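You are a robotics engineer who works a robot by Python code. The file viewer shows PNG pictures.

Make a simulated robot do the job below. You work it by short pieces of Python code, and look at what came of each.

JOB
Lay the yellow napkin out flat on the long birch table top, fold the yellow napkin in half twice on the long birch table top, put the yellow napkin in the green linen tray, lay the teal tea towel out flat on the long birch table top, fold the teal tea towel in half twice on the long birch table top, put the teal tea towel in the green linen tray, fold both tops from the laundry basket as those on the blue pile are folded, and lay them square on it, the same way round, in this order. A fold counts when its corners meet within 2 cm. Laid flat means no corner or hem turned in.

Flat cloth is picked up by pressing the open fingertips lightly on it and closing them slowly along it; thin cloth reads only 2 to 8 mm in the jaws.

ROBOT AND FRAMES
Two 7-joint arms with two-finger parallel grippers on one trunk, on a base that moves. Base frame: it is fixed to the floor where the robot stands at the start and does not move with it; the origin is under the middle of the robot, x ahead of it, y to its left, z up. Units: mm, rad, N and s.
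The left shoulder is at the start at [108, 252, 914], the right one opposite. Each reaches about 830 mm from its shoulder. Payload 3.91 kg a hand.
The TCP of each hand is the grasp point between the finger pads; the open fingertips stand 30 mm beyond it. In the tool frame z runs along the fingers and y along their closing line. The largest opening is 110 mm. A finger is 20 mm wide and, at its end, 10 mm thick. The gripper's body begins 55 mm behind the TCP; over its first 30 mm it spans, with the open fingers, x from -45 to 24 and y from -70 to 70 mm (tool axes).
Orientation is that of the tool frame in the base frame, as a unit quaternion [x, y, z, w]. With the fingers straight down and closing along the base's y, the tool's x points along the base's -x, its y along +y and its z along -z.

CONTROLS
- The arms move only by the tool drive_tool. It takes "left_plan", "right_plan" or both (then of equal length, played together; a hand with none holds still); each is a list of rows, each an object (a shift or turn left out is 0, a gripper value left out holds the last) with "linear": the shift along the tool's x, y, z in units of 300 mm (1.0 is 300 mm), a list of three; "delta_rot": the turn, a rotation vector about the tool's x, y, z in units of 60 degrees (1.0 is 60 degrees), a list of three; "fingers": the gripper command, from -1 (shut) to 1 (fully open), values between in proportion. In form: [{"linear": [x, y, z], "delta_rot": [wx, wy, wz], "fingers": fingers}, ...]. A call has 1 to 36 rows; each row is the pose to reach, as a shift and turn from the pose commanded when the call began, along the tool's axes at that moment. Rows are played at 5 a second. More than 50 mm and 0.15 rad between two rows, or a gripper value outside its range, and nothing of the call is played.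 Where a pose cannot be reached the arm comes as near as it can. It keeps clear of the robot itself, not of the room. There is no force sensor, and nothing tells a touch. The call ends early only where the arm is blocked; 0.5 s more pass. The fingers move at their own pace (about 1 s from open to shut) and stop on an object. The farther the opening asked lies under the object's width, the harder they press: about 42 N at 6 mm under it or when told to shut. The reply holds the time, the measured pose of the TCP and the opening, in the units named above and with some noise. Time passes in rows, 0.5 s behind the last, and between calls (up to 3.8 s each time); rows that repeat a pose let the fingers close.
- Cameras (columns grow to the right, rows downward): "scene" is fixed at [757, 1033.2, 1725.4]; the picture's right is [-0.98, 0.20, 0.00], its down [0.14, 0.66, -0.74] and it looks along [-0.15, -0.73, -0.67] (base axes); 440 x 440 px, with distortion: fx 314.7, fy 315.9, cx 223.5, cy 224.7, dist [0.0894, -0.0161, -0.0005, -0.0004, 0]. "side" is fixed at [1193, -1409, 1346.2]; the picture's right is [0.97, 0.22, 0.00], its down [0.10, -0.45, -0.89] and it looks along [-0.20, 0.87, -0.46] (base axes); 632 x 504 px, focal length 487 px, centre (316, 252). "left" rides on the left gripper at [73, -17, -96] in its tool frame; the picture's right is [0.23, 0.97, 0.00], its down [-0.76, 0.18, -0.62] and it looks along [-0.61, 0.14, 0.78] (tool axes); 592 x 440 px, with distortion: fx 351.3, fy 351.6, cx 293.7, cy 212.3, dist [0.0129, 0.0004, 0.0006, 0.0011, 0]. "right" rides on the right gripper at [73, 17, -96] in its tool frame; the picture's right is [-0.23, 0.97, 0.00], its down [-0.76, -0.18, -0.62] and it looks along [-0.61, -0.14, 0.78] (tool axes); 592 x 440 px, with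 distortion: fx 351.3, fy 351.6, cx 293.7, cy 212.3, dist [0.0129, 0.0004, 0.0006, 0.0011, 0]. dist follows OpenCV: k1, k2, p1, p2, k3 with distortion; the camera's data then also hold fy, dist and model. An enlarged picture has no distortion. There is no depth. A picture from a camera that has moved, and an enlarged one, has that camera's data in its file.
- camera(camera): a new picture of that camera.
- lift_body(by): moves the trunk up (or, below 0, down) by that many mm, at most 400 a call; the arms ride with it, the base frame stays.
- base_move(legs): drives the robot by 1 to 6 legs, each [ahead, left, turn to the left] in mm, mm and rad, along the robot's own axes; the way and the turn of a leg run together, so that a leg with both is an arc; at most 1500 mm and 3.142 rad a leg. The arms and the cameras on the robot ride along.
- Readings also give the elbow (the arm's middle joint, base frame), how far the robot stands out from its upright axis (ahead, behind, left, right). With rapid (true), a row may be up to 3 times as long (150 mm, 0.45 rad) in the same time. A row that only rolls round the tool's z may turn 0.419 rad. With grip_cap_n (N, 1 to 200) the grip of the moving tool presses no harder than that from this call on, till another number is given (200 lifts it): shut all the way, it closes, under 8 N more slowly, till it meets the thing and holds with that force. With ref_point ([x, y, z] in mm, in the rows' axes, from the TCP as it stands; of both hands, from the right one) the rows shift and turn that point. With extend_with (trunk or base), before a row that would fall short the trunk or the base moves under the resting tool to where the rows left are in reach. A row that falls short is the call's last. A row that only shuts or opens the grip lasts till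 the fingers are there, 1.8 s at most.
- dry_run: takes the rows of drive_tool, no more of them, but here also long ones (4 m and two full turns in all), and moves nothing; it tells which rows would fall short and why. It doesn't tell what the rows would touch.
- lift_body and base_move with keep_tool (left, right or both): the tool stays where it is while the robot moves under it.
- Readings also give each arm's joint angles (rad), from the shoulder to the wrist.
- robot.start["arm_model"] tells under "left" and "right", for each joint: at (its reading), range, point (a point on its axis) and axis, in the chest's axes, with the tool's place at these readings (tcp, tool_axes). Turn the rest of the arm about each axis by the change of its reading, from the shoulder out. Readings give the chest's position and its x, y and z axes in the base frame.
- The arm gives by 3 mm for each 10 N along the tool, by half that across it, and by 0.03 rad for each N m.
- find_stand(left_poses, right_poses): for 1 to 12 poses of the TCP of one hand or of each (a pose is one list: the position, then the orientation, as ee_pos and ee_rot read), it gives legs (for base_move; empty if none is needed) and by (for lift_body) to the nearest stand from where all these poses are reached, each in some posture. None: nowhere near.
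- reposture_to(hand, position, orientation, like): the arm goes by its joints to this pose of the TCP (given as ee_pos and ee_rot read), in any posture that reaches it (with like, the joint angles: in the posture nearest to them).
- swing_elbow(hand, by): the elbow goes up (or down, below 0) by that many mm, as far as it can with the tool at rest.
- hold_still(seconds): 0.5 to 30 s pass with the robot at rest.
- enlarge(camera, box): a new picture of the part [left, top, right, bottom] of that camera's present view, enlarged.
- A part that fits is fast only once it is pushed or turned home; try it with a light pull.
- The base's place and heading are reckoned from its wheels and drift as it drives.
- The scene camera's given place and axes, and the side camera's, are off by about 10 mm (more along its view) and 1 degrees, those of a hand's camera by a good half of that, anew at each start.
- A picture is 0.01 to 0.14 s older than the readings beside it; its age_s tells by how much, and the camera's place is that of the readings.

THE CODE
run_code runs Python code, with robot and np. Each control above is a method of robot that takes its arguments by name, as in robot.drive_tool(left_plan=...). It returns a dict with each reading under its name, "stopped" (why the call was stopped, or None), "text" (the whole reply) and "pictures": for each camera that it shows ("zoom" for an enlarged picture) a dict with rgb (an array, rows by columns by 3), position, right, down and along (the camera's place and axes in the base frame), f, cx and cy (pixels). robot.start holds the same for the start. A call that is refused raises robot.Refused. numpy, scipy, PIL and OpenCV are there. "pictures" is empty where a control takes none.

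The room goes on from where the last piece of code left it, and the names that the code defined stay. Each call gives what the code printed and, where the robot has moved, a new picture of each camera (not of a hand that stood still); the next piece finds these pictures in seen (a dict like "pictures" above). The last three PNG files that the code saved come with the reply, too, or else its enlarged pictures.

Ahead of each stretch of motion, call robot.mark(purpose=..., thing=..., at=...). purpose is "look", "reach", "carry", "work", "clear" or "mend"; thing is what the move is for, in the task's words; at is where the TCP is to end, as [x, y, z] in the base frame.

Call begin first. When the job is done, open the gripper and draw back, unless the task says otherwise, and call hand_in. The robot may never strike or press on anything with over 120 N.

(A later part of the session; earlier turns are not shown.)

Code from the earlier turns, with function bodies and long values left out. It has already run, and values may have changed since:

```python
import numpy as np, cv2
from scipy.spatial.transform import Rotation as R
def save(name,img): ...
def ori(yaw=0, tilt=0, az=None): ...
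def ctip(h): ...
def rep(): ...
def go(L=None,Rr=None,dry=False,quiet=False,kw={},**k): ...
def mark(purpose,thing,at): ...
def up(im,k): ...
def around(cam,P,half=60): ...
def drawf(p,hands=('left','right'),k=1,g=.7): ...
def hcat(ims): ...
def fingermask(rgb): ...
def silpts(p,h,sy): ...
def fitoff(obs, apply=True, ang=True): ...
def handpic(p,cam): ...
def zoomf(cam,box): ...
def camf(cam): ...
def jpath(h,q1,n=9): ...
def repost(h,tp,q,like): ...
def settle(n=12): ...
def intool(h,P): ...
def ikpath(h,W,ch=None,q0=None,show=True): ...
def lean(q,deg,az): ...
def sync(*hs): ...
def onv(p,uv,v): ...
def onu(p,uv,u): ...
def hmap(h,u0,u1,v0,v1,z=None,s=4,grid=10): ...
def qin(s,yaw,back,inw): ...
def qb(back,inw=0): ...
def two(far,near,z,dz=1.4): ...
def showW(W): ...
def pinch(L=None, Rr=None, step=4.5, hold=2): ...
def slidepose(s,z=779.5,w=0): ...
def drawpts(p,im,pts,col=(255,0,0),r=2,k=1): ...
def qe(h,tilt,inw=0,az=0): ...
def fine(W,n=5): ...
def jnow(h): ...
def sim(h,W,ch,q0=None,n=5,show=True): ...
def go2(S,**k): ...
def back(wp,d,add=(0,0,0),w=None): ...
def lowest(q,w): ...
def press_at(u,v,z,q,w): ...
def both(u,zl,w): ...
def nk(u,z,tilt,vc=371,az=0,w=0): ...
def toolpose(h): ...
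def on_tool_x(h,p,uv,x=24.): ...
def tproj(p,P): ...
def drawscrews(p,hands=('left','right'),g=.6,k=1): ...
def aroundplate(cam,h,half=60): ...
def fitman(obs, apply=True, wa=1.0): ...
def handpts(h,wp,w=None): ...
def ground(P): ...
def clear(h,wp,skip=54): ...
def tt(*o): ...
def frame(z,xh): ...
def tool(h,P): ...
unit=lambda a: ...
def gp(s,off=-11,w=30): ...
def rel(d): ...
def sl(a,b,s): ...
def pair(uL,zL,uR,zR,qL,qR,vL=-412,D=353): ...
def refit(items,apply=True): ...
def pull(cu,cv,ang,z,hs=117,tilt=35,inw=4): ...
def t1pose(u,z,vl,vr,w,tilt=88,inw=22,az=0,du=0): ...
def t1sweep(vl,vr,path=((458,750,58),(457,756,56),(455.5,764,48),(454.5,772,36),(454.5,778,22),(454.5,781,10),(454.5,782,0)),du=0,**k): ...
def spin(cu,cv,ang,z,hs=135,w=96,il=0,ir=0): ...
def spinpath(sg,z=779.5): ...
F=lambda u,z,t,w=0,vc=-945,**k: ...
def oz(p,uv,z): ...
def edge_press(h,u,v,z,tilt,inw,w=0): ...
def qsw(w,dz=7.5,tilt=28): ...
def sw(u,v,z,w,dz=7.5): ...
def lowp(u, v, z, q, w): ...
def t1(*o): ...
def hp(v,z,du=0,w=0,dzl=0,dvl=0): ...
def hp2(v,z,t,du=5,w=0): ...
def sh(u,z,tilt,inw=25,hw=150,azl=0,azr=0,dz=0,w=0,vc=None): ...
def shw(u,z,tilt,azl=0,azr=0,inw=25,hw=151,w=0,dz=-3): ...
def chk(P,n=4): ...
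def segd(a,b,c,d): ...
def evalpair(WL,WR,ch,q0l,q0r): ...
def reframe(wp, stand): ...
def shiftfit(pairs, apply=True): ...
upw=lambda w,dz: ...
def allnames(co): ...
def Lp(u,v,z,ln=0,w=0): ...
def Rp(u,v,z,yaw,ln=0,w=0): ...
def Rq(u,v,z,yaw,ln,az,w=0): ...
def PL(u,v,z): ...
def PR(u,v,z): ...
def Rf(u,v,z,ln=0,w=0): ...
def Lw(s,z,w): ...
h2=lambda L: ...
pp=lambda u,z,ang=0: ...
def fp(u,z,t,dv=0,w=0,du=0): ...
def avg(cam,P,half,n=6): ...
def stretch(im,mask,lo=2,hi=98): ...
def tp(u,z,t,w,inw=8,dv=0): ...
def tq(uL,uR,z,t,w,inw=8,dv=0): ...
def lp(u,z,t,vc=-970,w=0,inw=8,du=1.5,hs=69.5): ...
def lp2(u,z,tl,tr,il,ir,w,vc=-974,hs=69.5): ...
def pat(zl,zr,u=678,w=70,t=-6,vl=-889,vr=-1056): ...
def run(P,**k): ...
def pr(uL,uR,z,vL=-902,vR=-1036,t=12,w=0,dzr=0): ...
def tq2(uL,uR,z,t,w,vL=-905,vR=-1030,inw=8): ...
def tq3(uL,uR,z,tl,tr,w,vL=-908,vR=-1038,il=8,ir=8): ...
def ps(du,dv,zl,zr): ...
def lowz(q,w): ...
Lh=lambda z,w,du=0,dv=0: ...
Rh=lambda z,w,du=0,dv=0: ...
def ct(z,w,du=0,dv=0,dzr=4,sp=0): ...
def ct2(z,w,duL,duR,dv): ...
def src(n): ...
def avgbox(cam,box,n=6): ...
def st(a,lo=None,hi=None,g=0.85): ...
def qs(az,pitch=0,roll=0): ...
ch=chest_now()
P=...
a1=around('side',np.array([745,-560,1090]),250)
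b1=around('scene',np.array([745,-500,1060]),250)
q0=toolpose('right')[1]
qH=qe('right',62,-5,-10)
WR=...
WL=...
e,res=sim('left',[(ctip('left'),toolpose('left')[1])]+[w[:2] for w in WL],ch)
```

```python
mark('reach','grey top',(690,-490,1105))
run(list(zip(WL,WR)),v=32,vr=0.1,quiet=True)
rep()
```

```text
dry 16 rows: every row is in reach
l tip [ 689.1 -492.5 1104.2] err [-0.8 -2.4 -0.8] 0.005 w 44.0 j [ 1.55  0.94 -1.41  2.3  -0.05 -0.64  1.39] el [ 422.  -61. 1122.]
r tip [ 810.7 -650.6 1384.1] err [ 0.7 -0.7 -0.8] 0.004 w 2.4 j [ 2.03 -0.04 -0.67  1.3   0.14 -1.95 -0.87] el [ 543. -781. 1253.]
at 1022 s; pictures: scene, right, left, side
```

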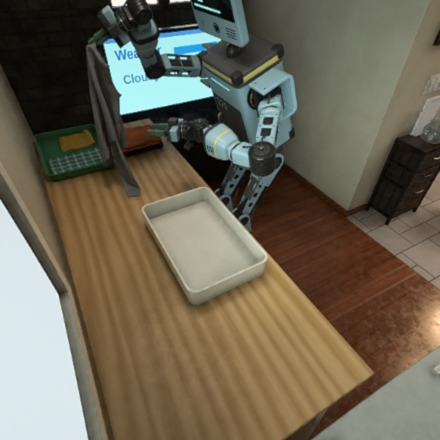

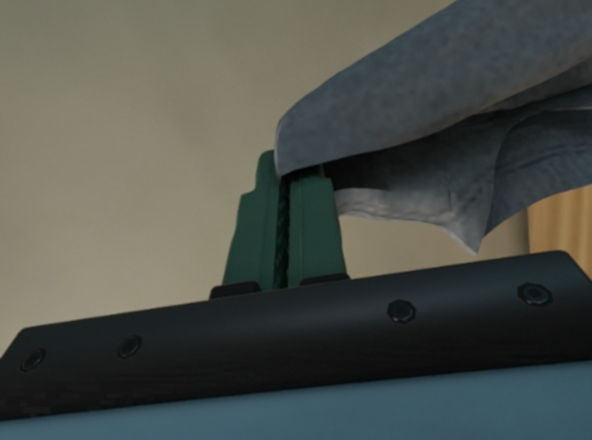

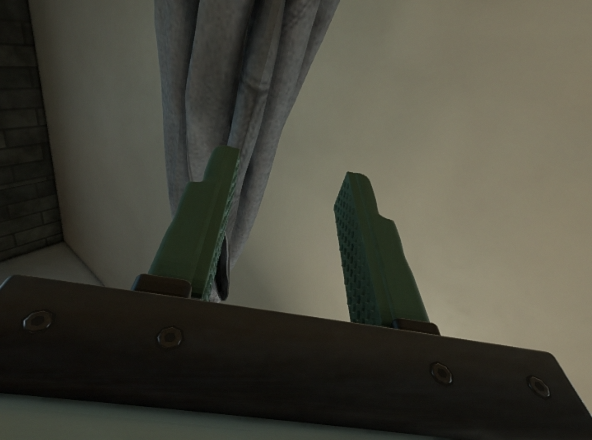

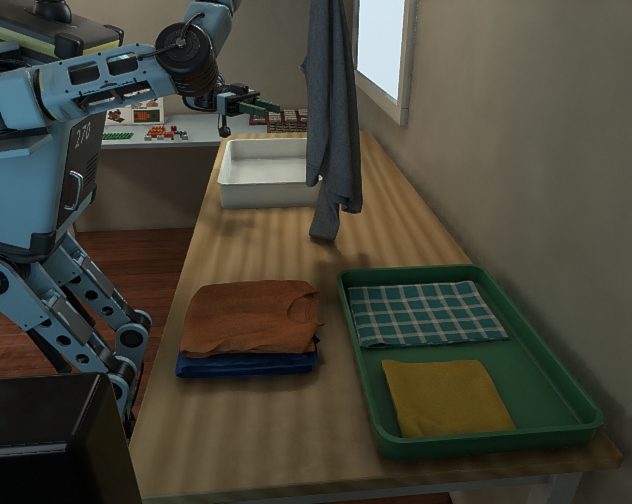

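```python
a1=around('side',np.array([800,-640,1080]),260); b1=around('scene',np.array([800,-600,1060]),300); lz=camf('left')
save('a.png',up(st(a1['rgb'],10,120),2)); save('c.png',up(st(b1['rgb'],10,170),2)); save('b.png',up(st(lz['rgb'],10,140),2))
```

```text
at 1027 s; pictures: a.png, c.png, b.png
```

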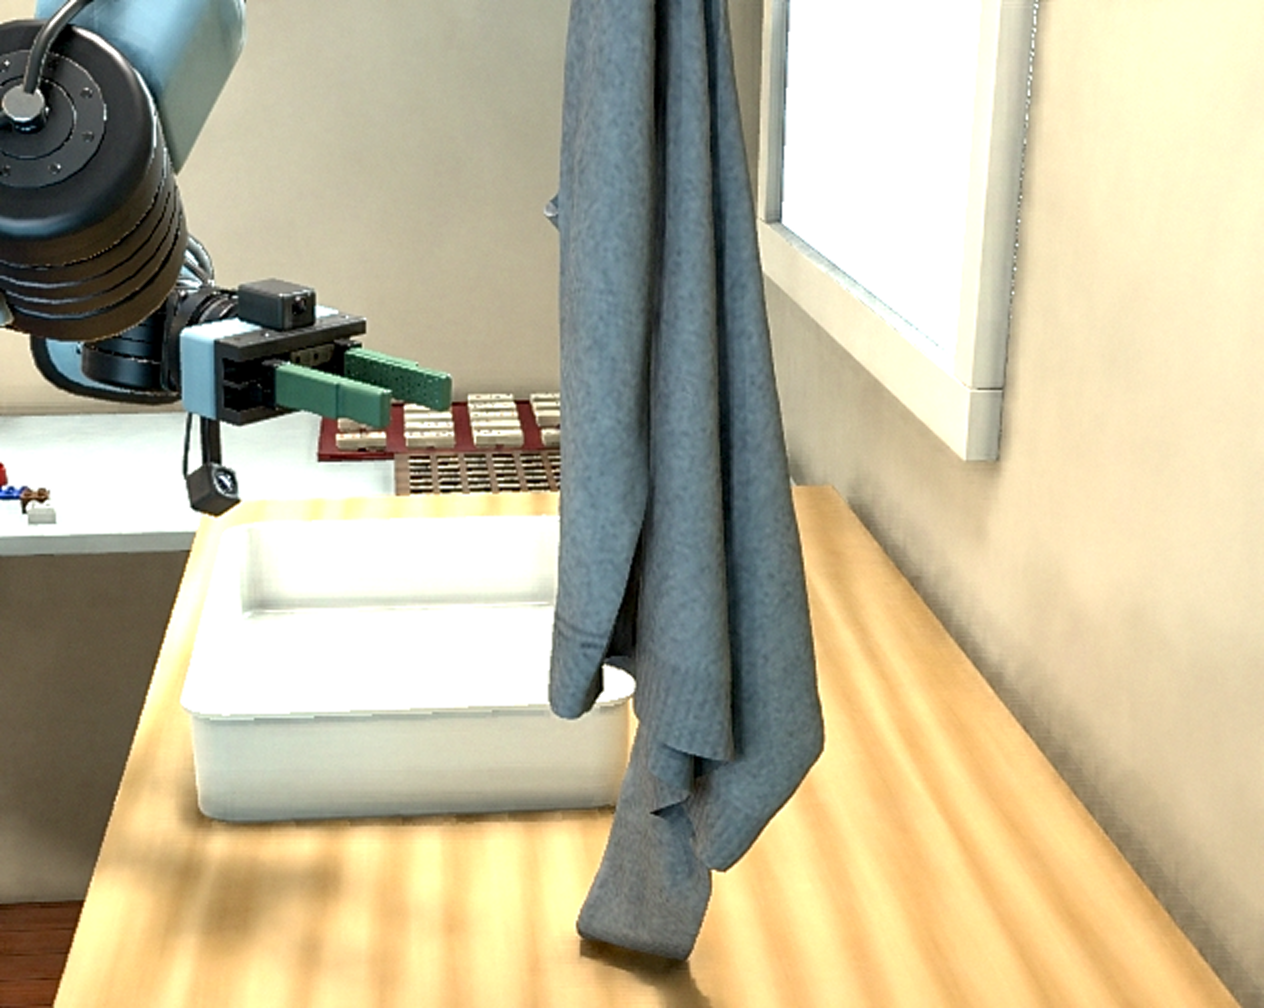

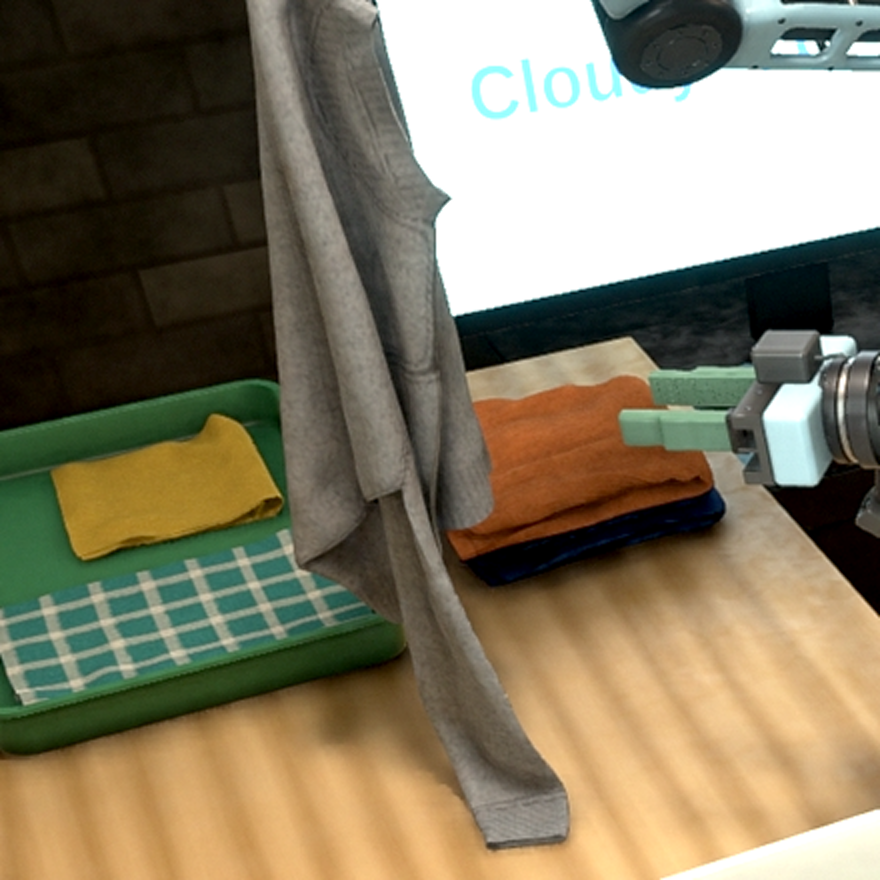

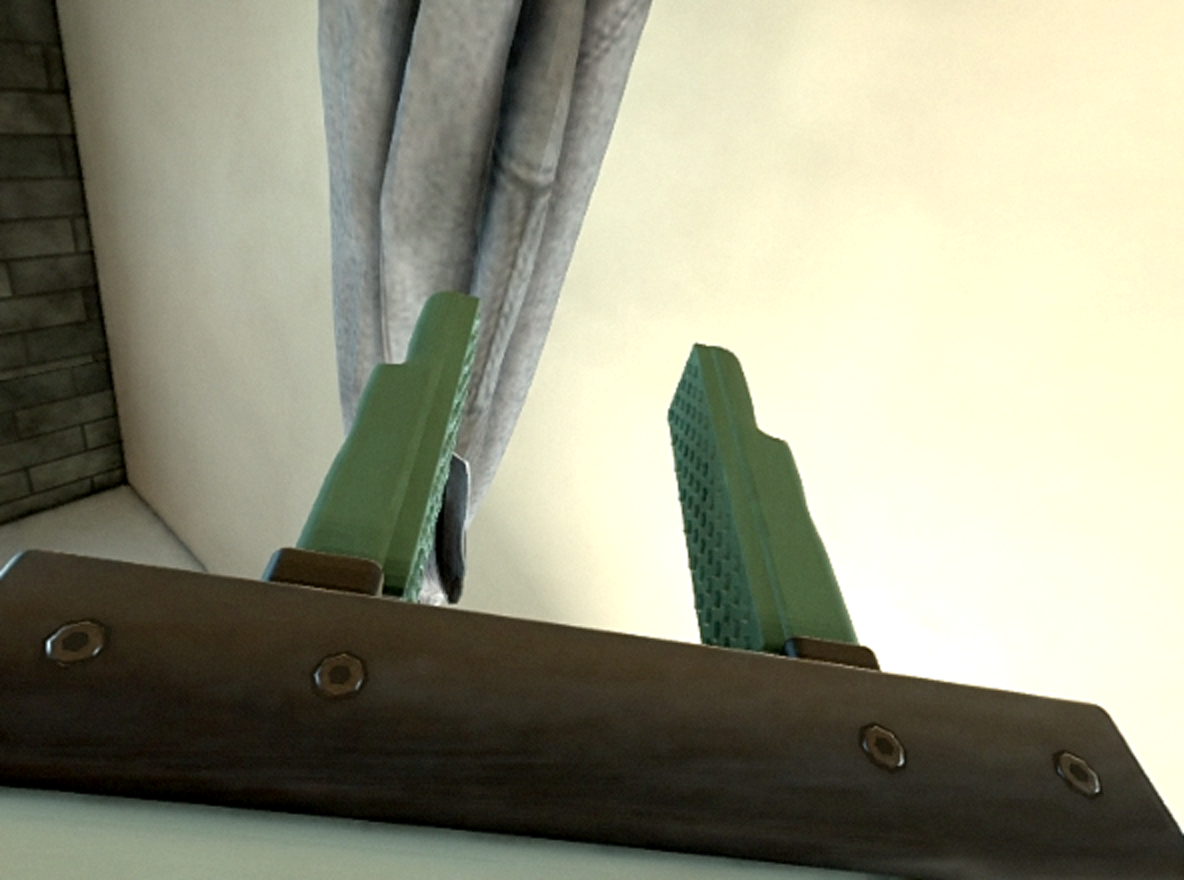

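```python
p=tt((lz,545,182),(b1,438,375)); print(p)
lz2=zoomf('left',[185,20,345,139]); b2=around('scene',p[0],80)
save('a.png',up(st(lz2['rgb'],20,150),2)); save('c.png',up(st(b2['rgb'],10,150),2))
```

```text
(array([ 790.4, -590.8, 1105.8]), array([0.8, 0.8]))
at 1027 s; pictures: a.png, c.png
```

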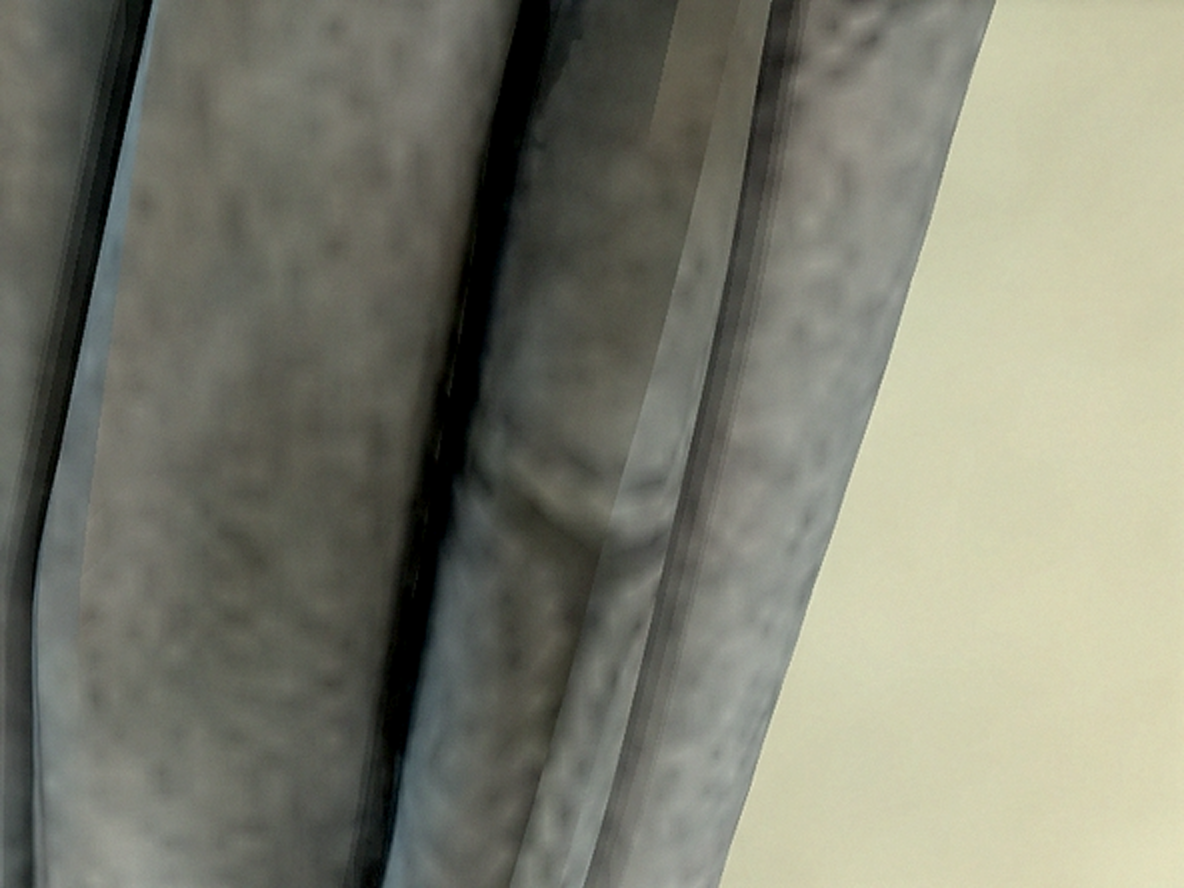

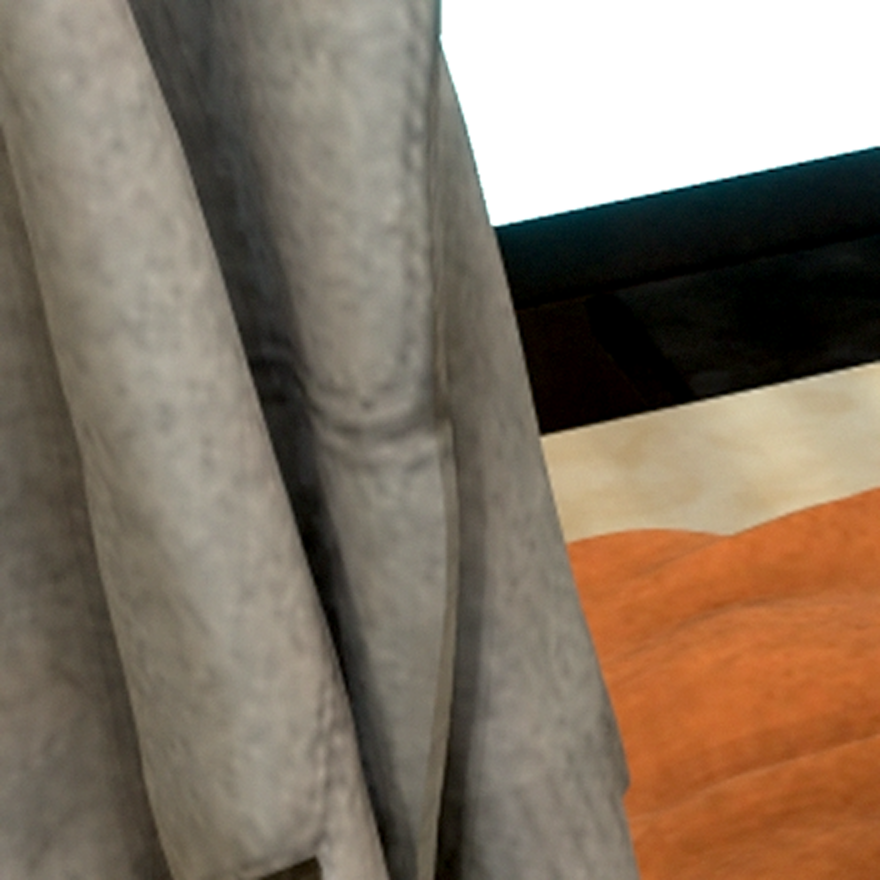

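```python
print(tt((lz2,630,520),(b2,440,428)))
qB=R.from_euler('z',-55,degrees=True)*lean(ori(0),88,0)
gB=(np.array([801,-609,1116.]),qB,32)
mark('reach','grey top',gB[0])
run([(back(gB,55),None)],v=35,quiet=True)
rep()
lz=camf('left'); b2=around('scene',gB[0],90)
save('a.png',up(st(lz['rgb'],20,150),2)); save('c.png',up(st(b2['rgb'],10,150),2))
```

```text
(array([ 789.5, -592.9, 1106.5]), array([0.1, 0.1]))
dry 5 rows: every row is in reach
l tip [ 766.8 -565.6 1118.1] err [-2.6 -1.6  0.3] 0.006 w 32.0 j [ 1.69  0.69 -1.47  1.83  0.03 -0.16  1.36] el [ 484. -120. 1136.]
r tip [ 810.8 -650.6 1383.8] err [ 0.8 -0.7 -1.1] 0.002 w 2.4 j [ 2.03 -0.04 -0.67  1.3   0.14 -1.95 -0.87] el [ 544. -784. 1252.]
at 1029 s; pictures: scene, left, side, a.png, c.png
```

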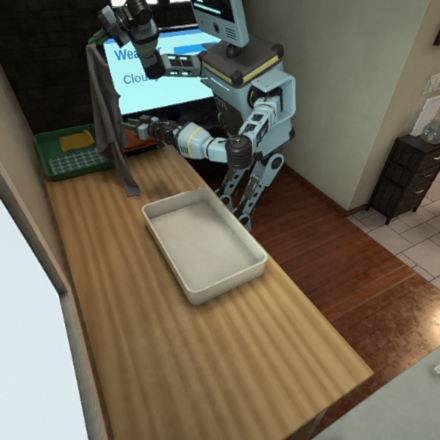

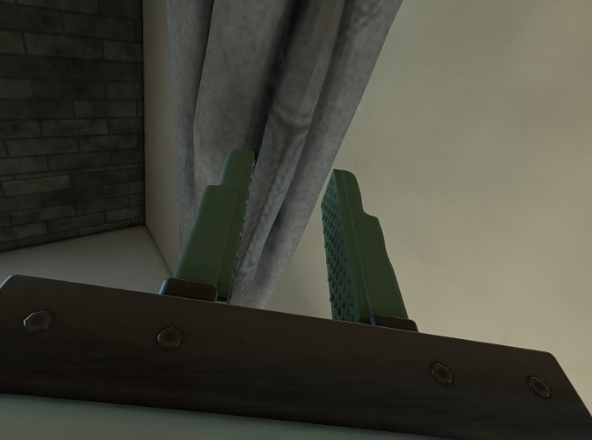

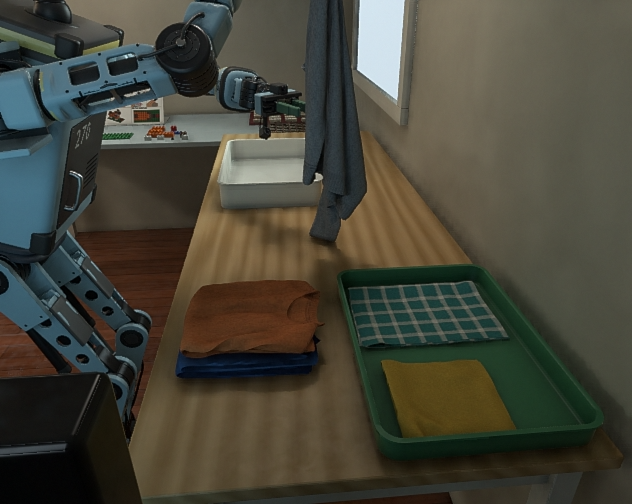

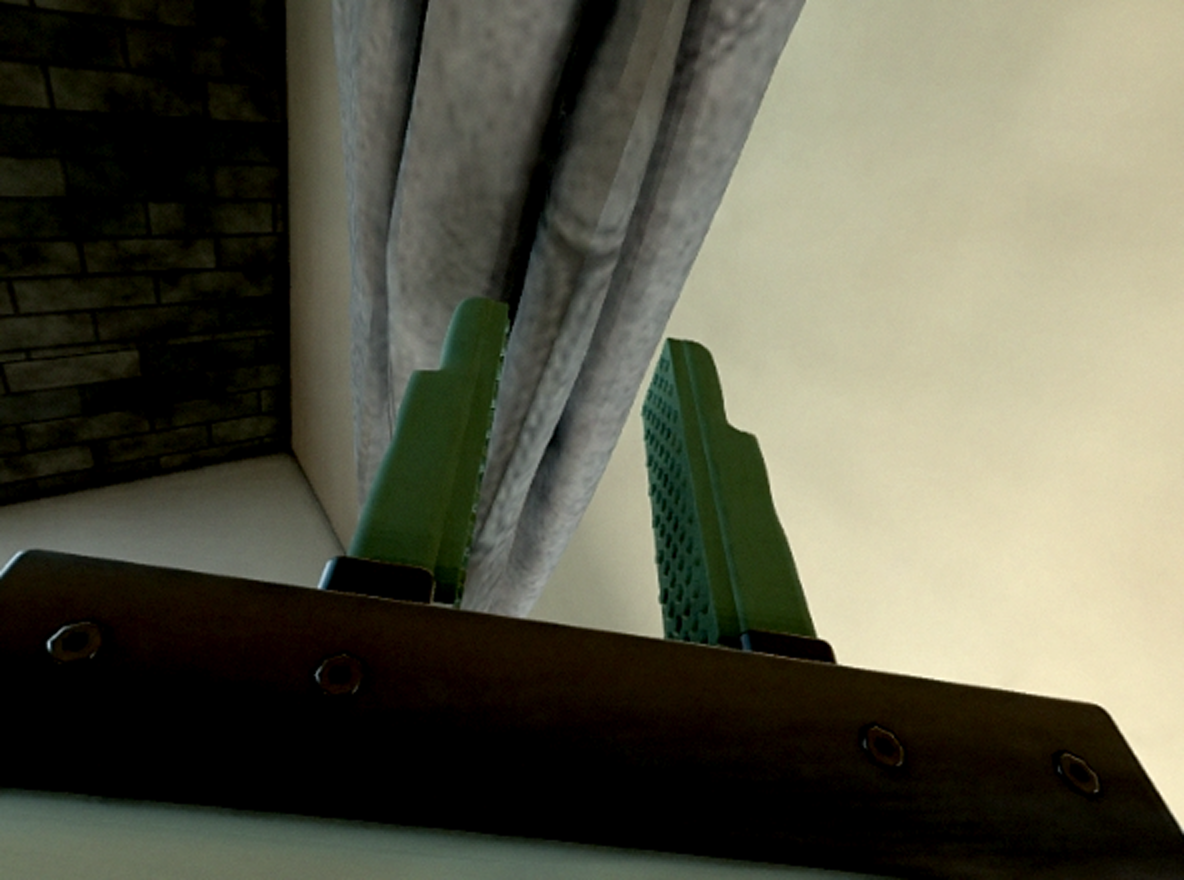

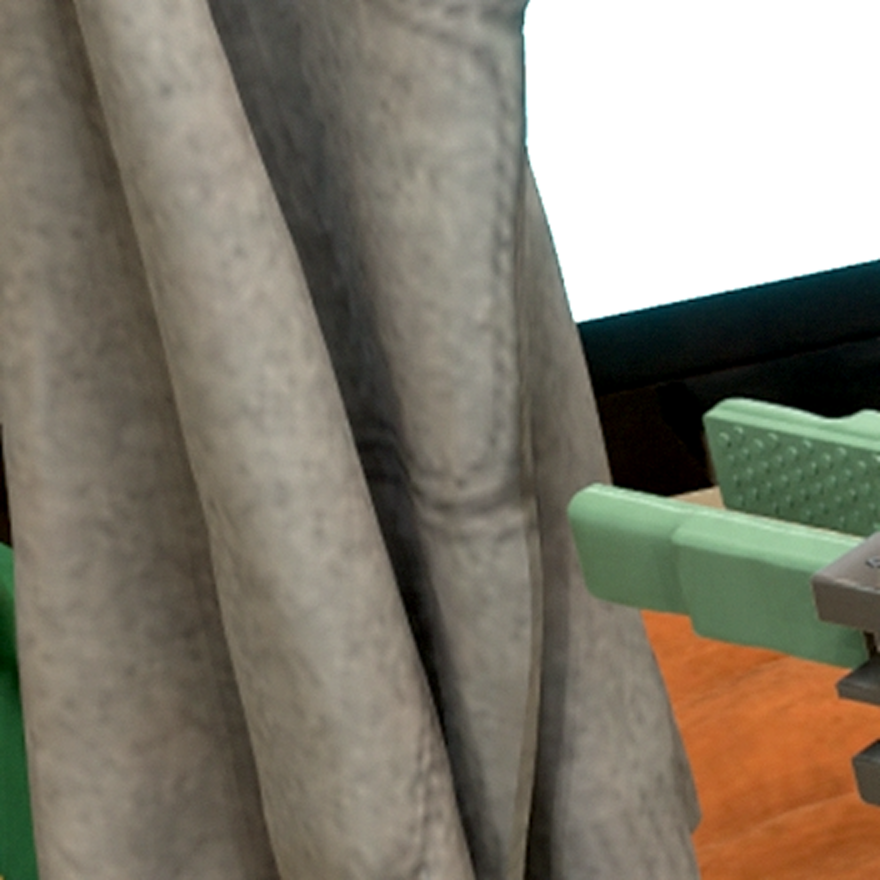

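```python
print(tt((lz,595,240),(b2,528,513)))
gB=(np.array([802,-610,1115.]),qB,28)
run([(gB,None)],v=22,quiet=True)
p0=camf('left')
pinch(L=gB,step=8)
rep()
lz=camf('left'); b2=around('scene',gB[0],90)
save('a.png',hcat([st(p0['rgb'],15,150),st(lz['rgb'],15,150)])); save('c.png',up(st(b2['rgb'],10,150),2))
```

```text
(array([ 789.5, -593.4, 1104.8]), array([0.6, 0.6]))
dry 4 rows: every row is in reach
l tip [ 801.3 -612.4 1115.4] err [-0.6 -2.4  0.6] 0.007 w 2.5 j [ 1.7   0.52 -1.48  1.64  0.04 -0.14  1.34] el [ 511. -170. 1131.]
r tip [ 810.9 -650.7 1383.8] err [ 0.9 -0.7 -1.1] 0.002 w 2.4 j [ 2.03 -0.04 -0.67  1.3   0.14 -1.95 -0.87] el [ 544. -782. 1250.]
at 1033 s; pictures: scene, left, side, a.png, c.png
```

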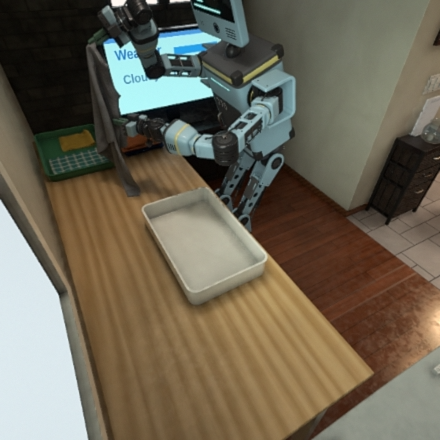

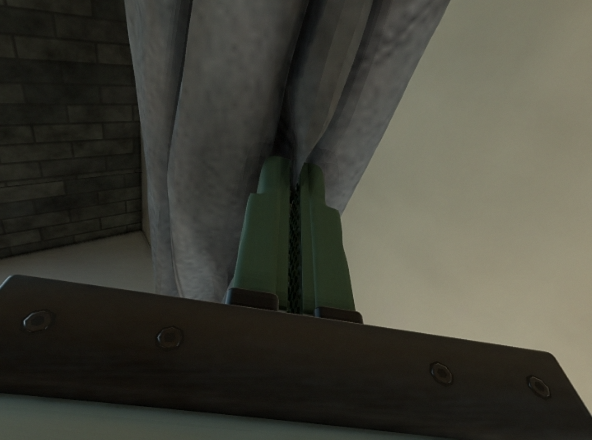

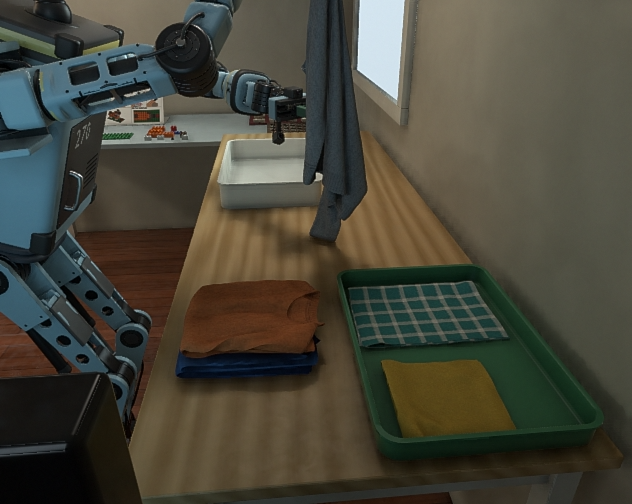

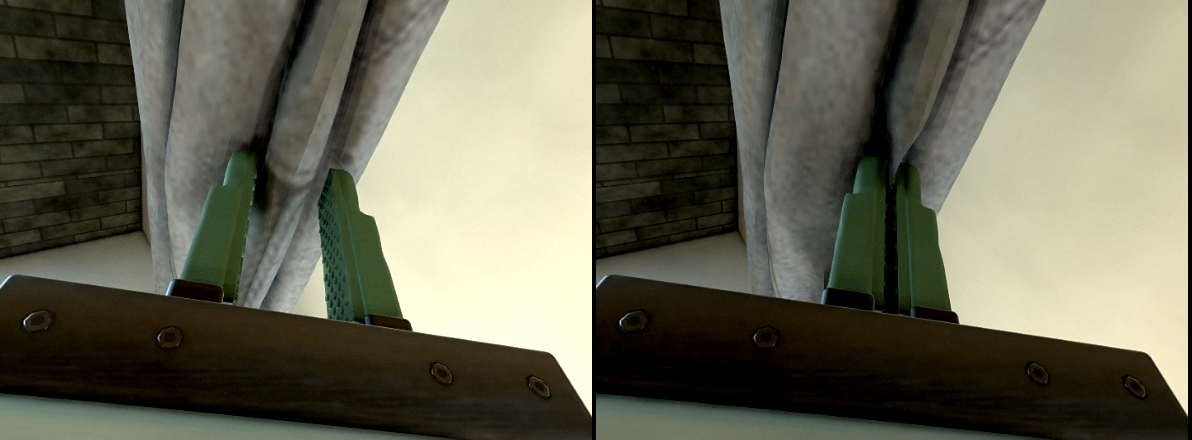

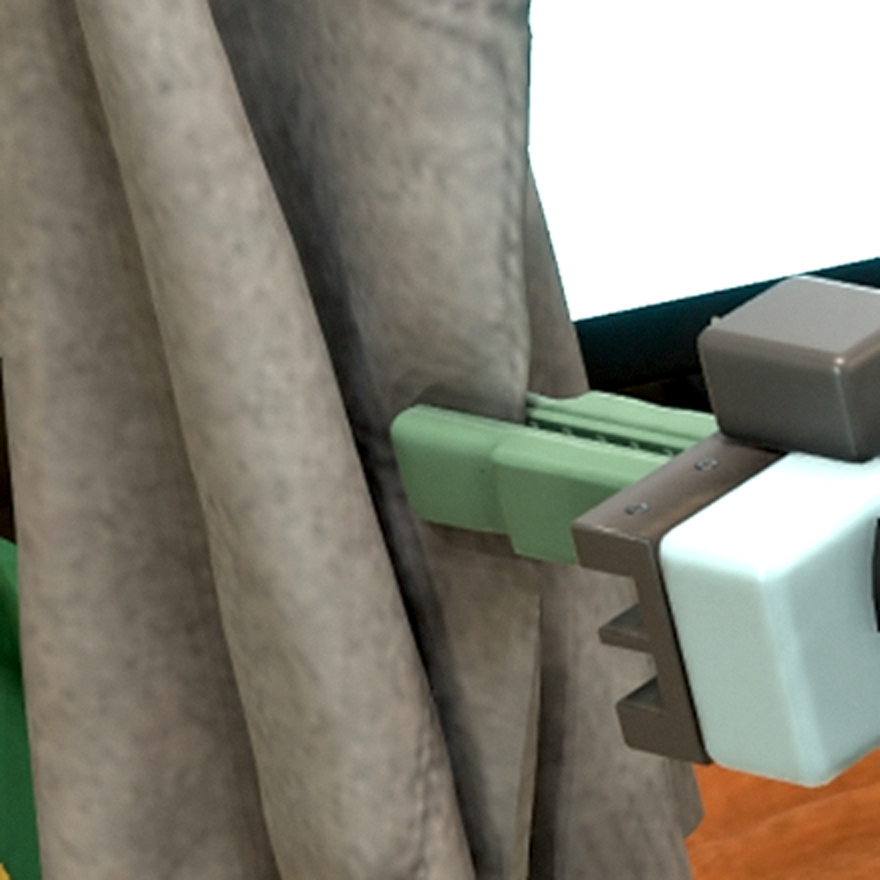

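```python
def shg(u,z,tilt,vc=-582,hw=140,inw=25,w=0,ang=0):
    e=np.array([-np.sin(np.radians(ang)),np.cos(np.radians(ang)),0]); c=np.array([u,vc,z],float)
    return ((c+hw*e,qe('left',tilt,inw,ang),w),(c-hw*e,qe('right',tilt,inw,ang),w))
E=shg(830,1340,54,hw=140)
qL0=toolpose('left')[1]; qR0=toolpose('right')[1]
pR0=ctip('right'); pL0=ctip('left')
P=[]
for s in (0.25,0.5,0.75,1):
    pR=pR0*(1-s)+E[1][0]*s
    th=np.radians(8.5*(1-s)+90*s); Ld=273*(1-s)+280*s-14*np.sin(np.pi*s)
    pL=pR+np.array([-8*(1-s),Ld*np.sin(th),-Ld*np.cos(th)])
    P.append(((pL,sl(qL0,E[0][1],s),0),(pR,sl(qR0,E[1][1],s),0)))
    print(np.round(pL),np.round(pR))
mark('work','grey top',E[0][0])
run(P,v=30,vr=0.1,quiet=True)
rep()
```

```text
[ 809. -540. 1142.] [ 815. -668. 1374.]
[ 816. -487. 1191.] [ 820. -686. 1362.]
[ 823. -452. 1258.] [ 825. -704. 1351.]
[ 830. -442. 1340.] [ 830. -722. 1340.]
dry 15 rows: every row is in reach
l tip [ 831.7 -444.1 1339.9] err [ 1.8 -2.2  0. ] 0.004 w 2.5 j [ 2.96  0.37 -2.46  1.41 -0.64  0.49  1.92] el [ 395. -210. 1458.]
r tip [ 831.  -724.2 1338.7] err [ 1.  -2.2 -1.3] 0.002 w 2.4 j [ 1.78  0.19 -0.22  1.44  0.71 -1.76 -1.26] el [ 548. -871. 1179.]
at 1037 s; pictures: scene, right, left, side
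```

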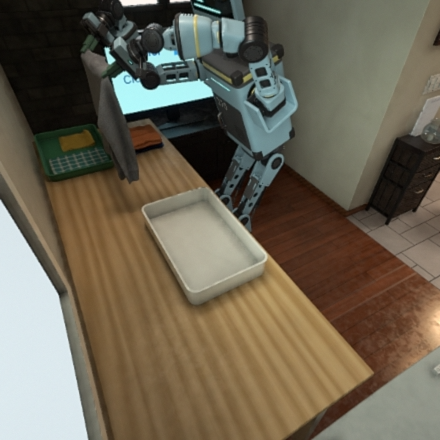

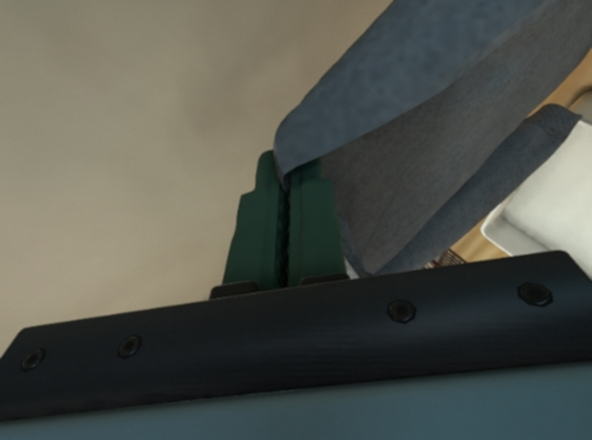

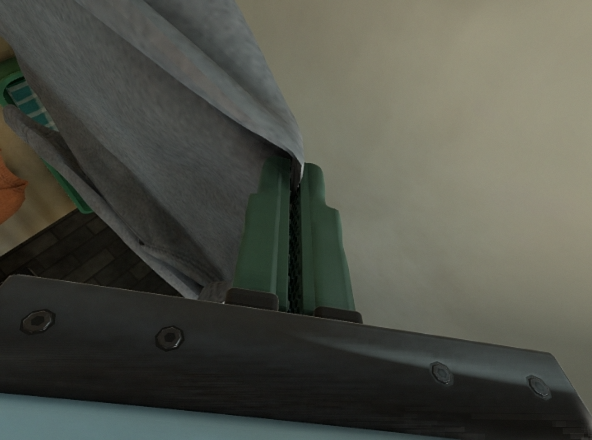

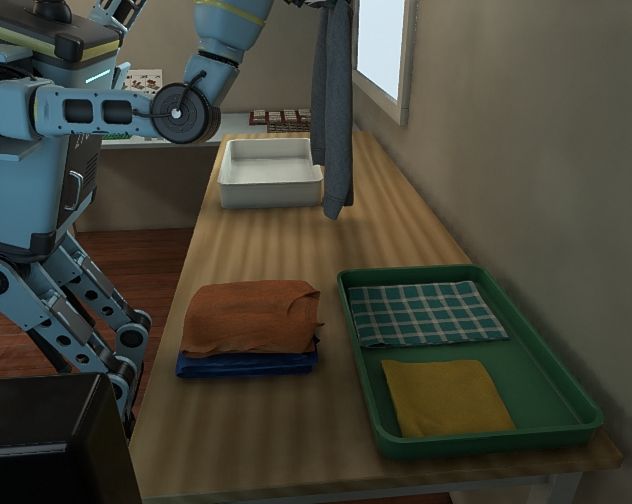

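```python
a1=around('side',np.array([830,-580,1080]),270); b1=around('scene',np.array([830,-580,1130]),300)
save('a.png',up(st(a1['rgb'],10,120),2)); save('c.png',up(st(b1['rgb'],10,170),2)); save('b.png',hcat([st(camf('left')['rgb'],10,140),st(camf('right')['rgb'],10,140)]))
```

```text
at 1039 s; pictures: a.png, c.png, b.png
```

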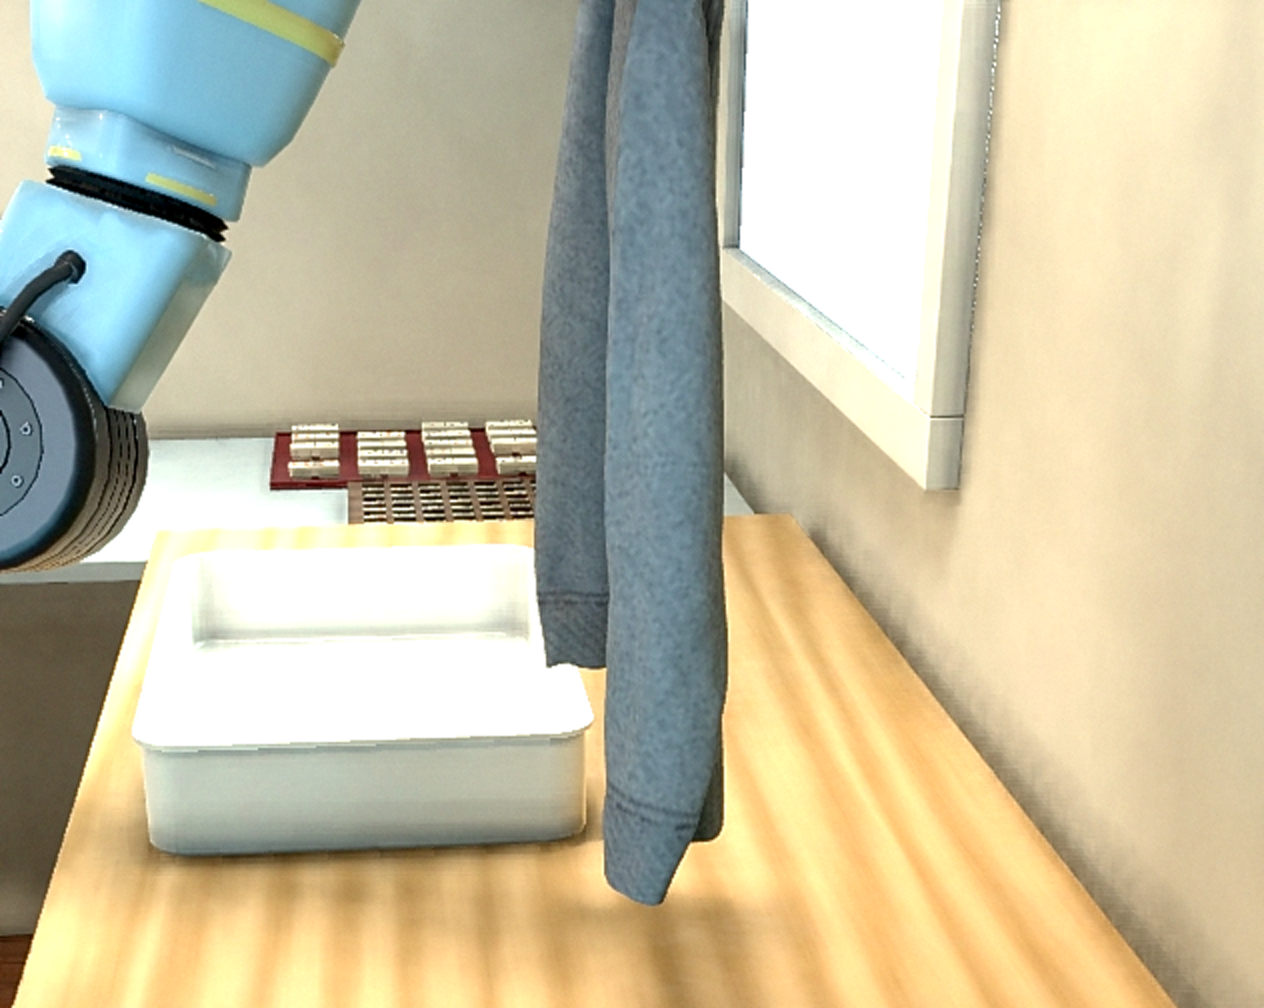

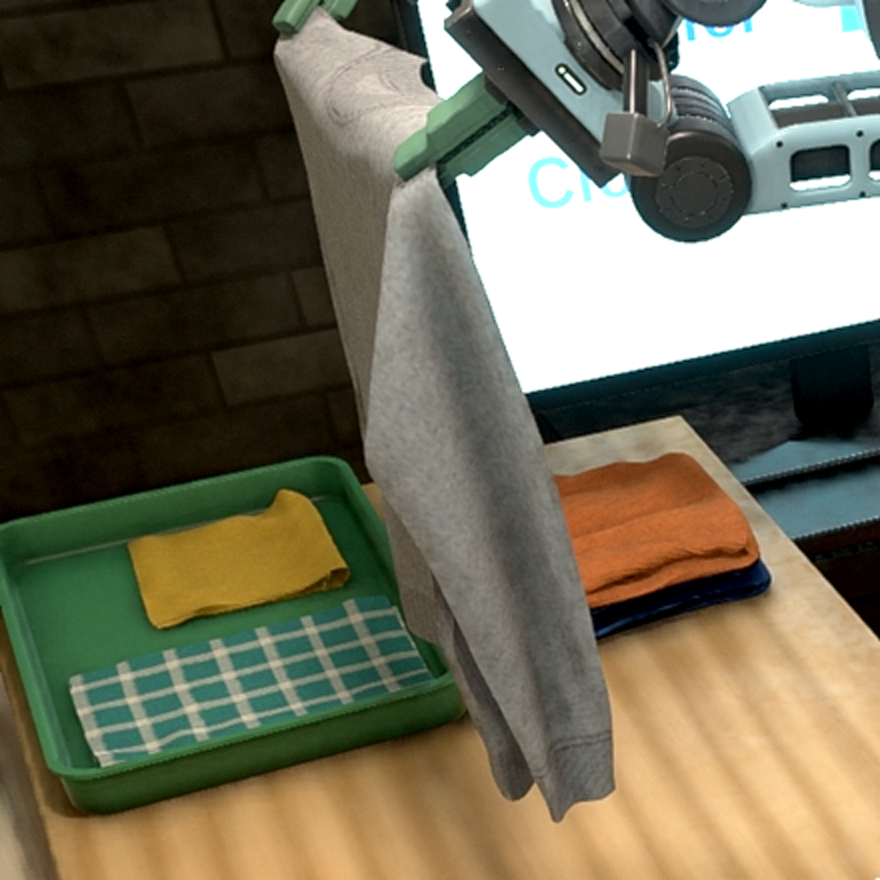

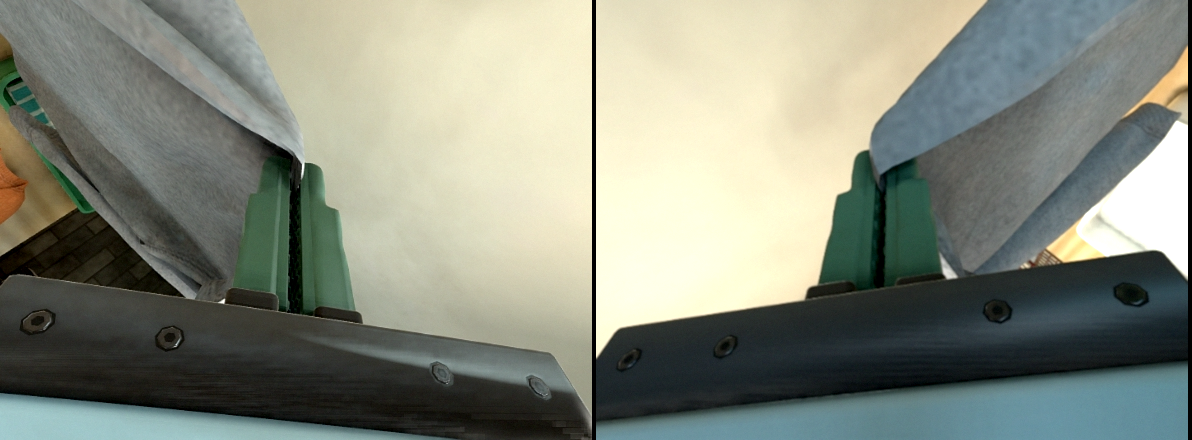

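```python
print('Lcuff top',tt((a1,548,665),(b1,612,795)), 'seam',tt((a1,540,596),(b1,610,735)))
print('Rcuff',tt((a1,650,903),(b1,515,798)))
print('hem R',tt((a1,720,838),(b1,410,635)))
print('underarm L',onu(b1,(368/2,455/2),845),onv(b1,(368/2,455/2),-410))
pathL=[(900,1300,58),(975,1235,62),(950,1185,62),(905,1160,62),(860,1133,62),(760,1041,60),(672,960,56),(592,886,50),(538,833,44),(497,793.5,46)]
P=[shg(u,z,t,vc=-572,hw=141) for u,z,t in pathL]
r=go(L=[p[0] for p in P],Rr=[p[1] for p in P],dry=True,v=30)
print(chk(P))
```

```text
Lcuff top (array([ 799.8, -408.1,  938.3]), array([1., 1.])) seam (array([ 793.9, -408.9,  983.5]), array([0.2, 0.2]))
Rcuff (array([ 840.9, -576.1,  845. ]), array([3., 3.]))
hem R (array([ 864.9, -692.6,  932.1]), array([0.8, 0.8]))
underarm L [ 845.  -813.3 1020.6] [ 895.5 -410.  1203.5]
dry 29 rows: every row is in reach
[('left', 3.1, (14.5, array([ 473., -411.,  795.]))), ('right', 3.1, (14.5, array([ 473., -733.,  795.])))]
at 1039 s; pictures: scene, side
```

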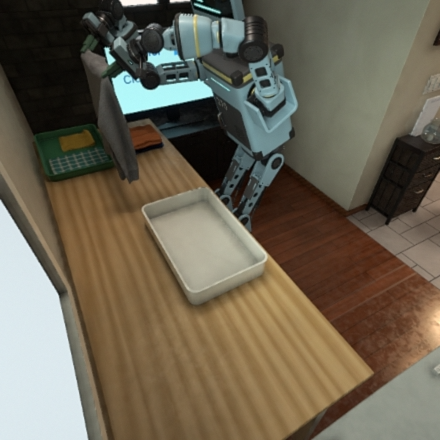

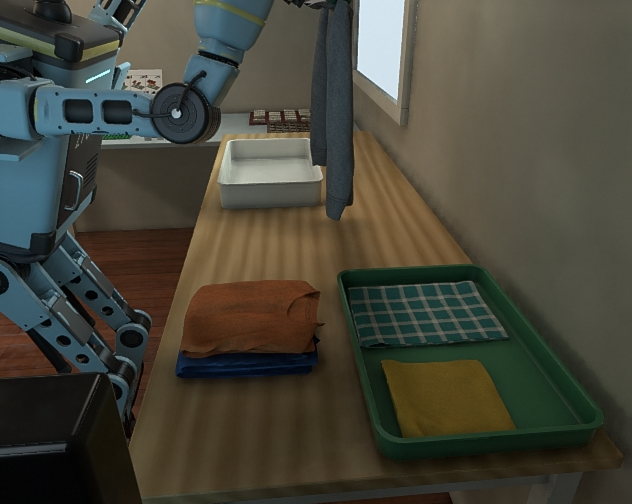

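```python
mark('work','grey top',P[-1][0][0])
run(P[:6],v=30,quiet=True)
rep()
a1=around('side',np.array([850,-572,880]),200); b1=around('scene',np.array([850,-572,880]),260)
save('a.png',up(st(a1['rgb'],10,140),2)); save('c.png',up(st(b1['rgb'],10,170),2))
```

```text
dry 17 rows: every row is in reach
l tip [ 759.5 -434.2 1042.7] err [-0.5 -3.2  1.6] 0.004 w 2.5 j [ 1.11  0.68 -0.73  2.08 -2.57  1.06  2.34] el [ 417. -116. 1013.]
r tip [ 760.  -716.3 1040.3] err [ 0.1 -3.2 -0.6] 0.007 w 2.4 j [ 0.83  0.31 -0.23  2.09  0.54 -1.32 -1.29] el [ 388. -910.  923.]
at 1047 s; pictures: scene, right, left, side, a.png, c.png
```

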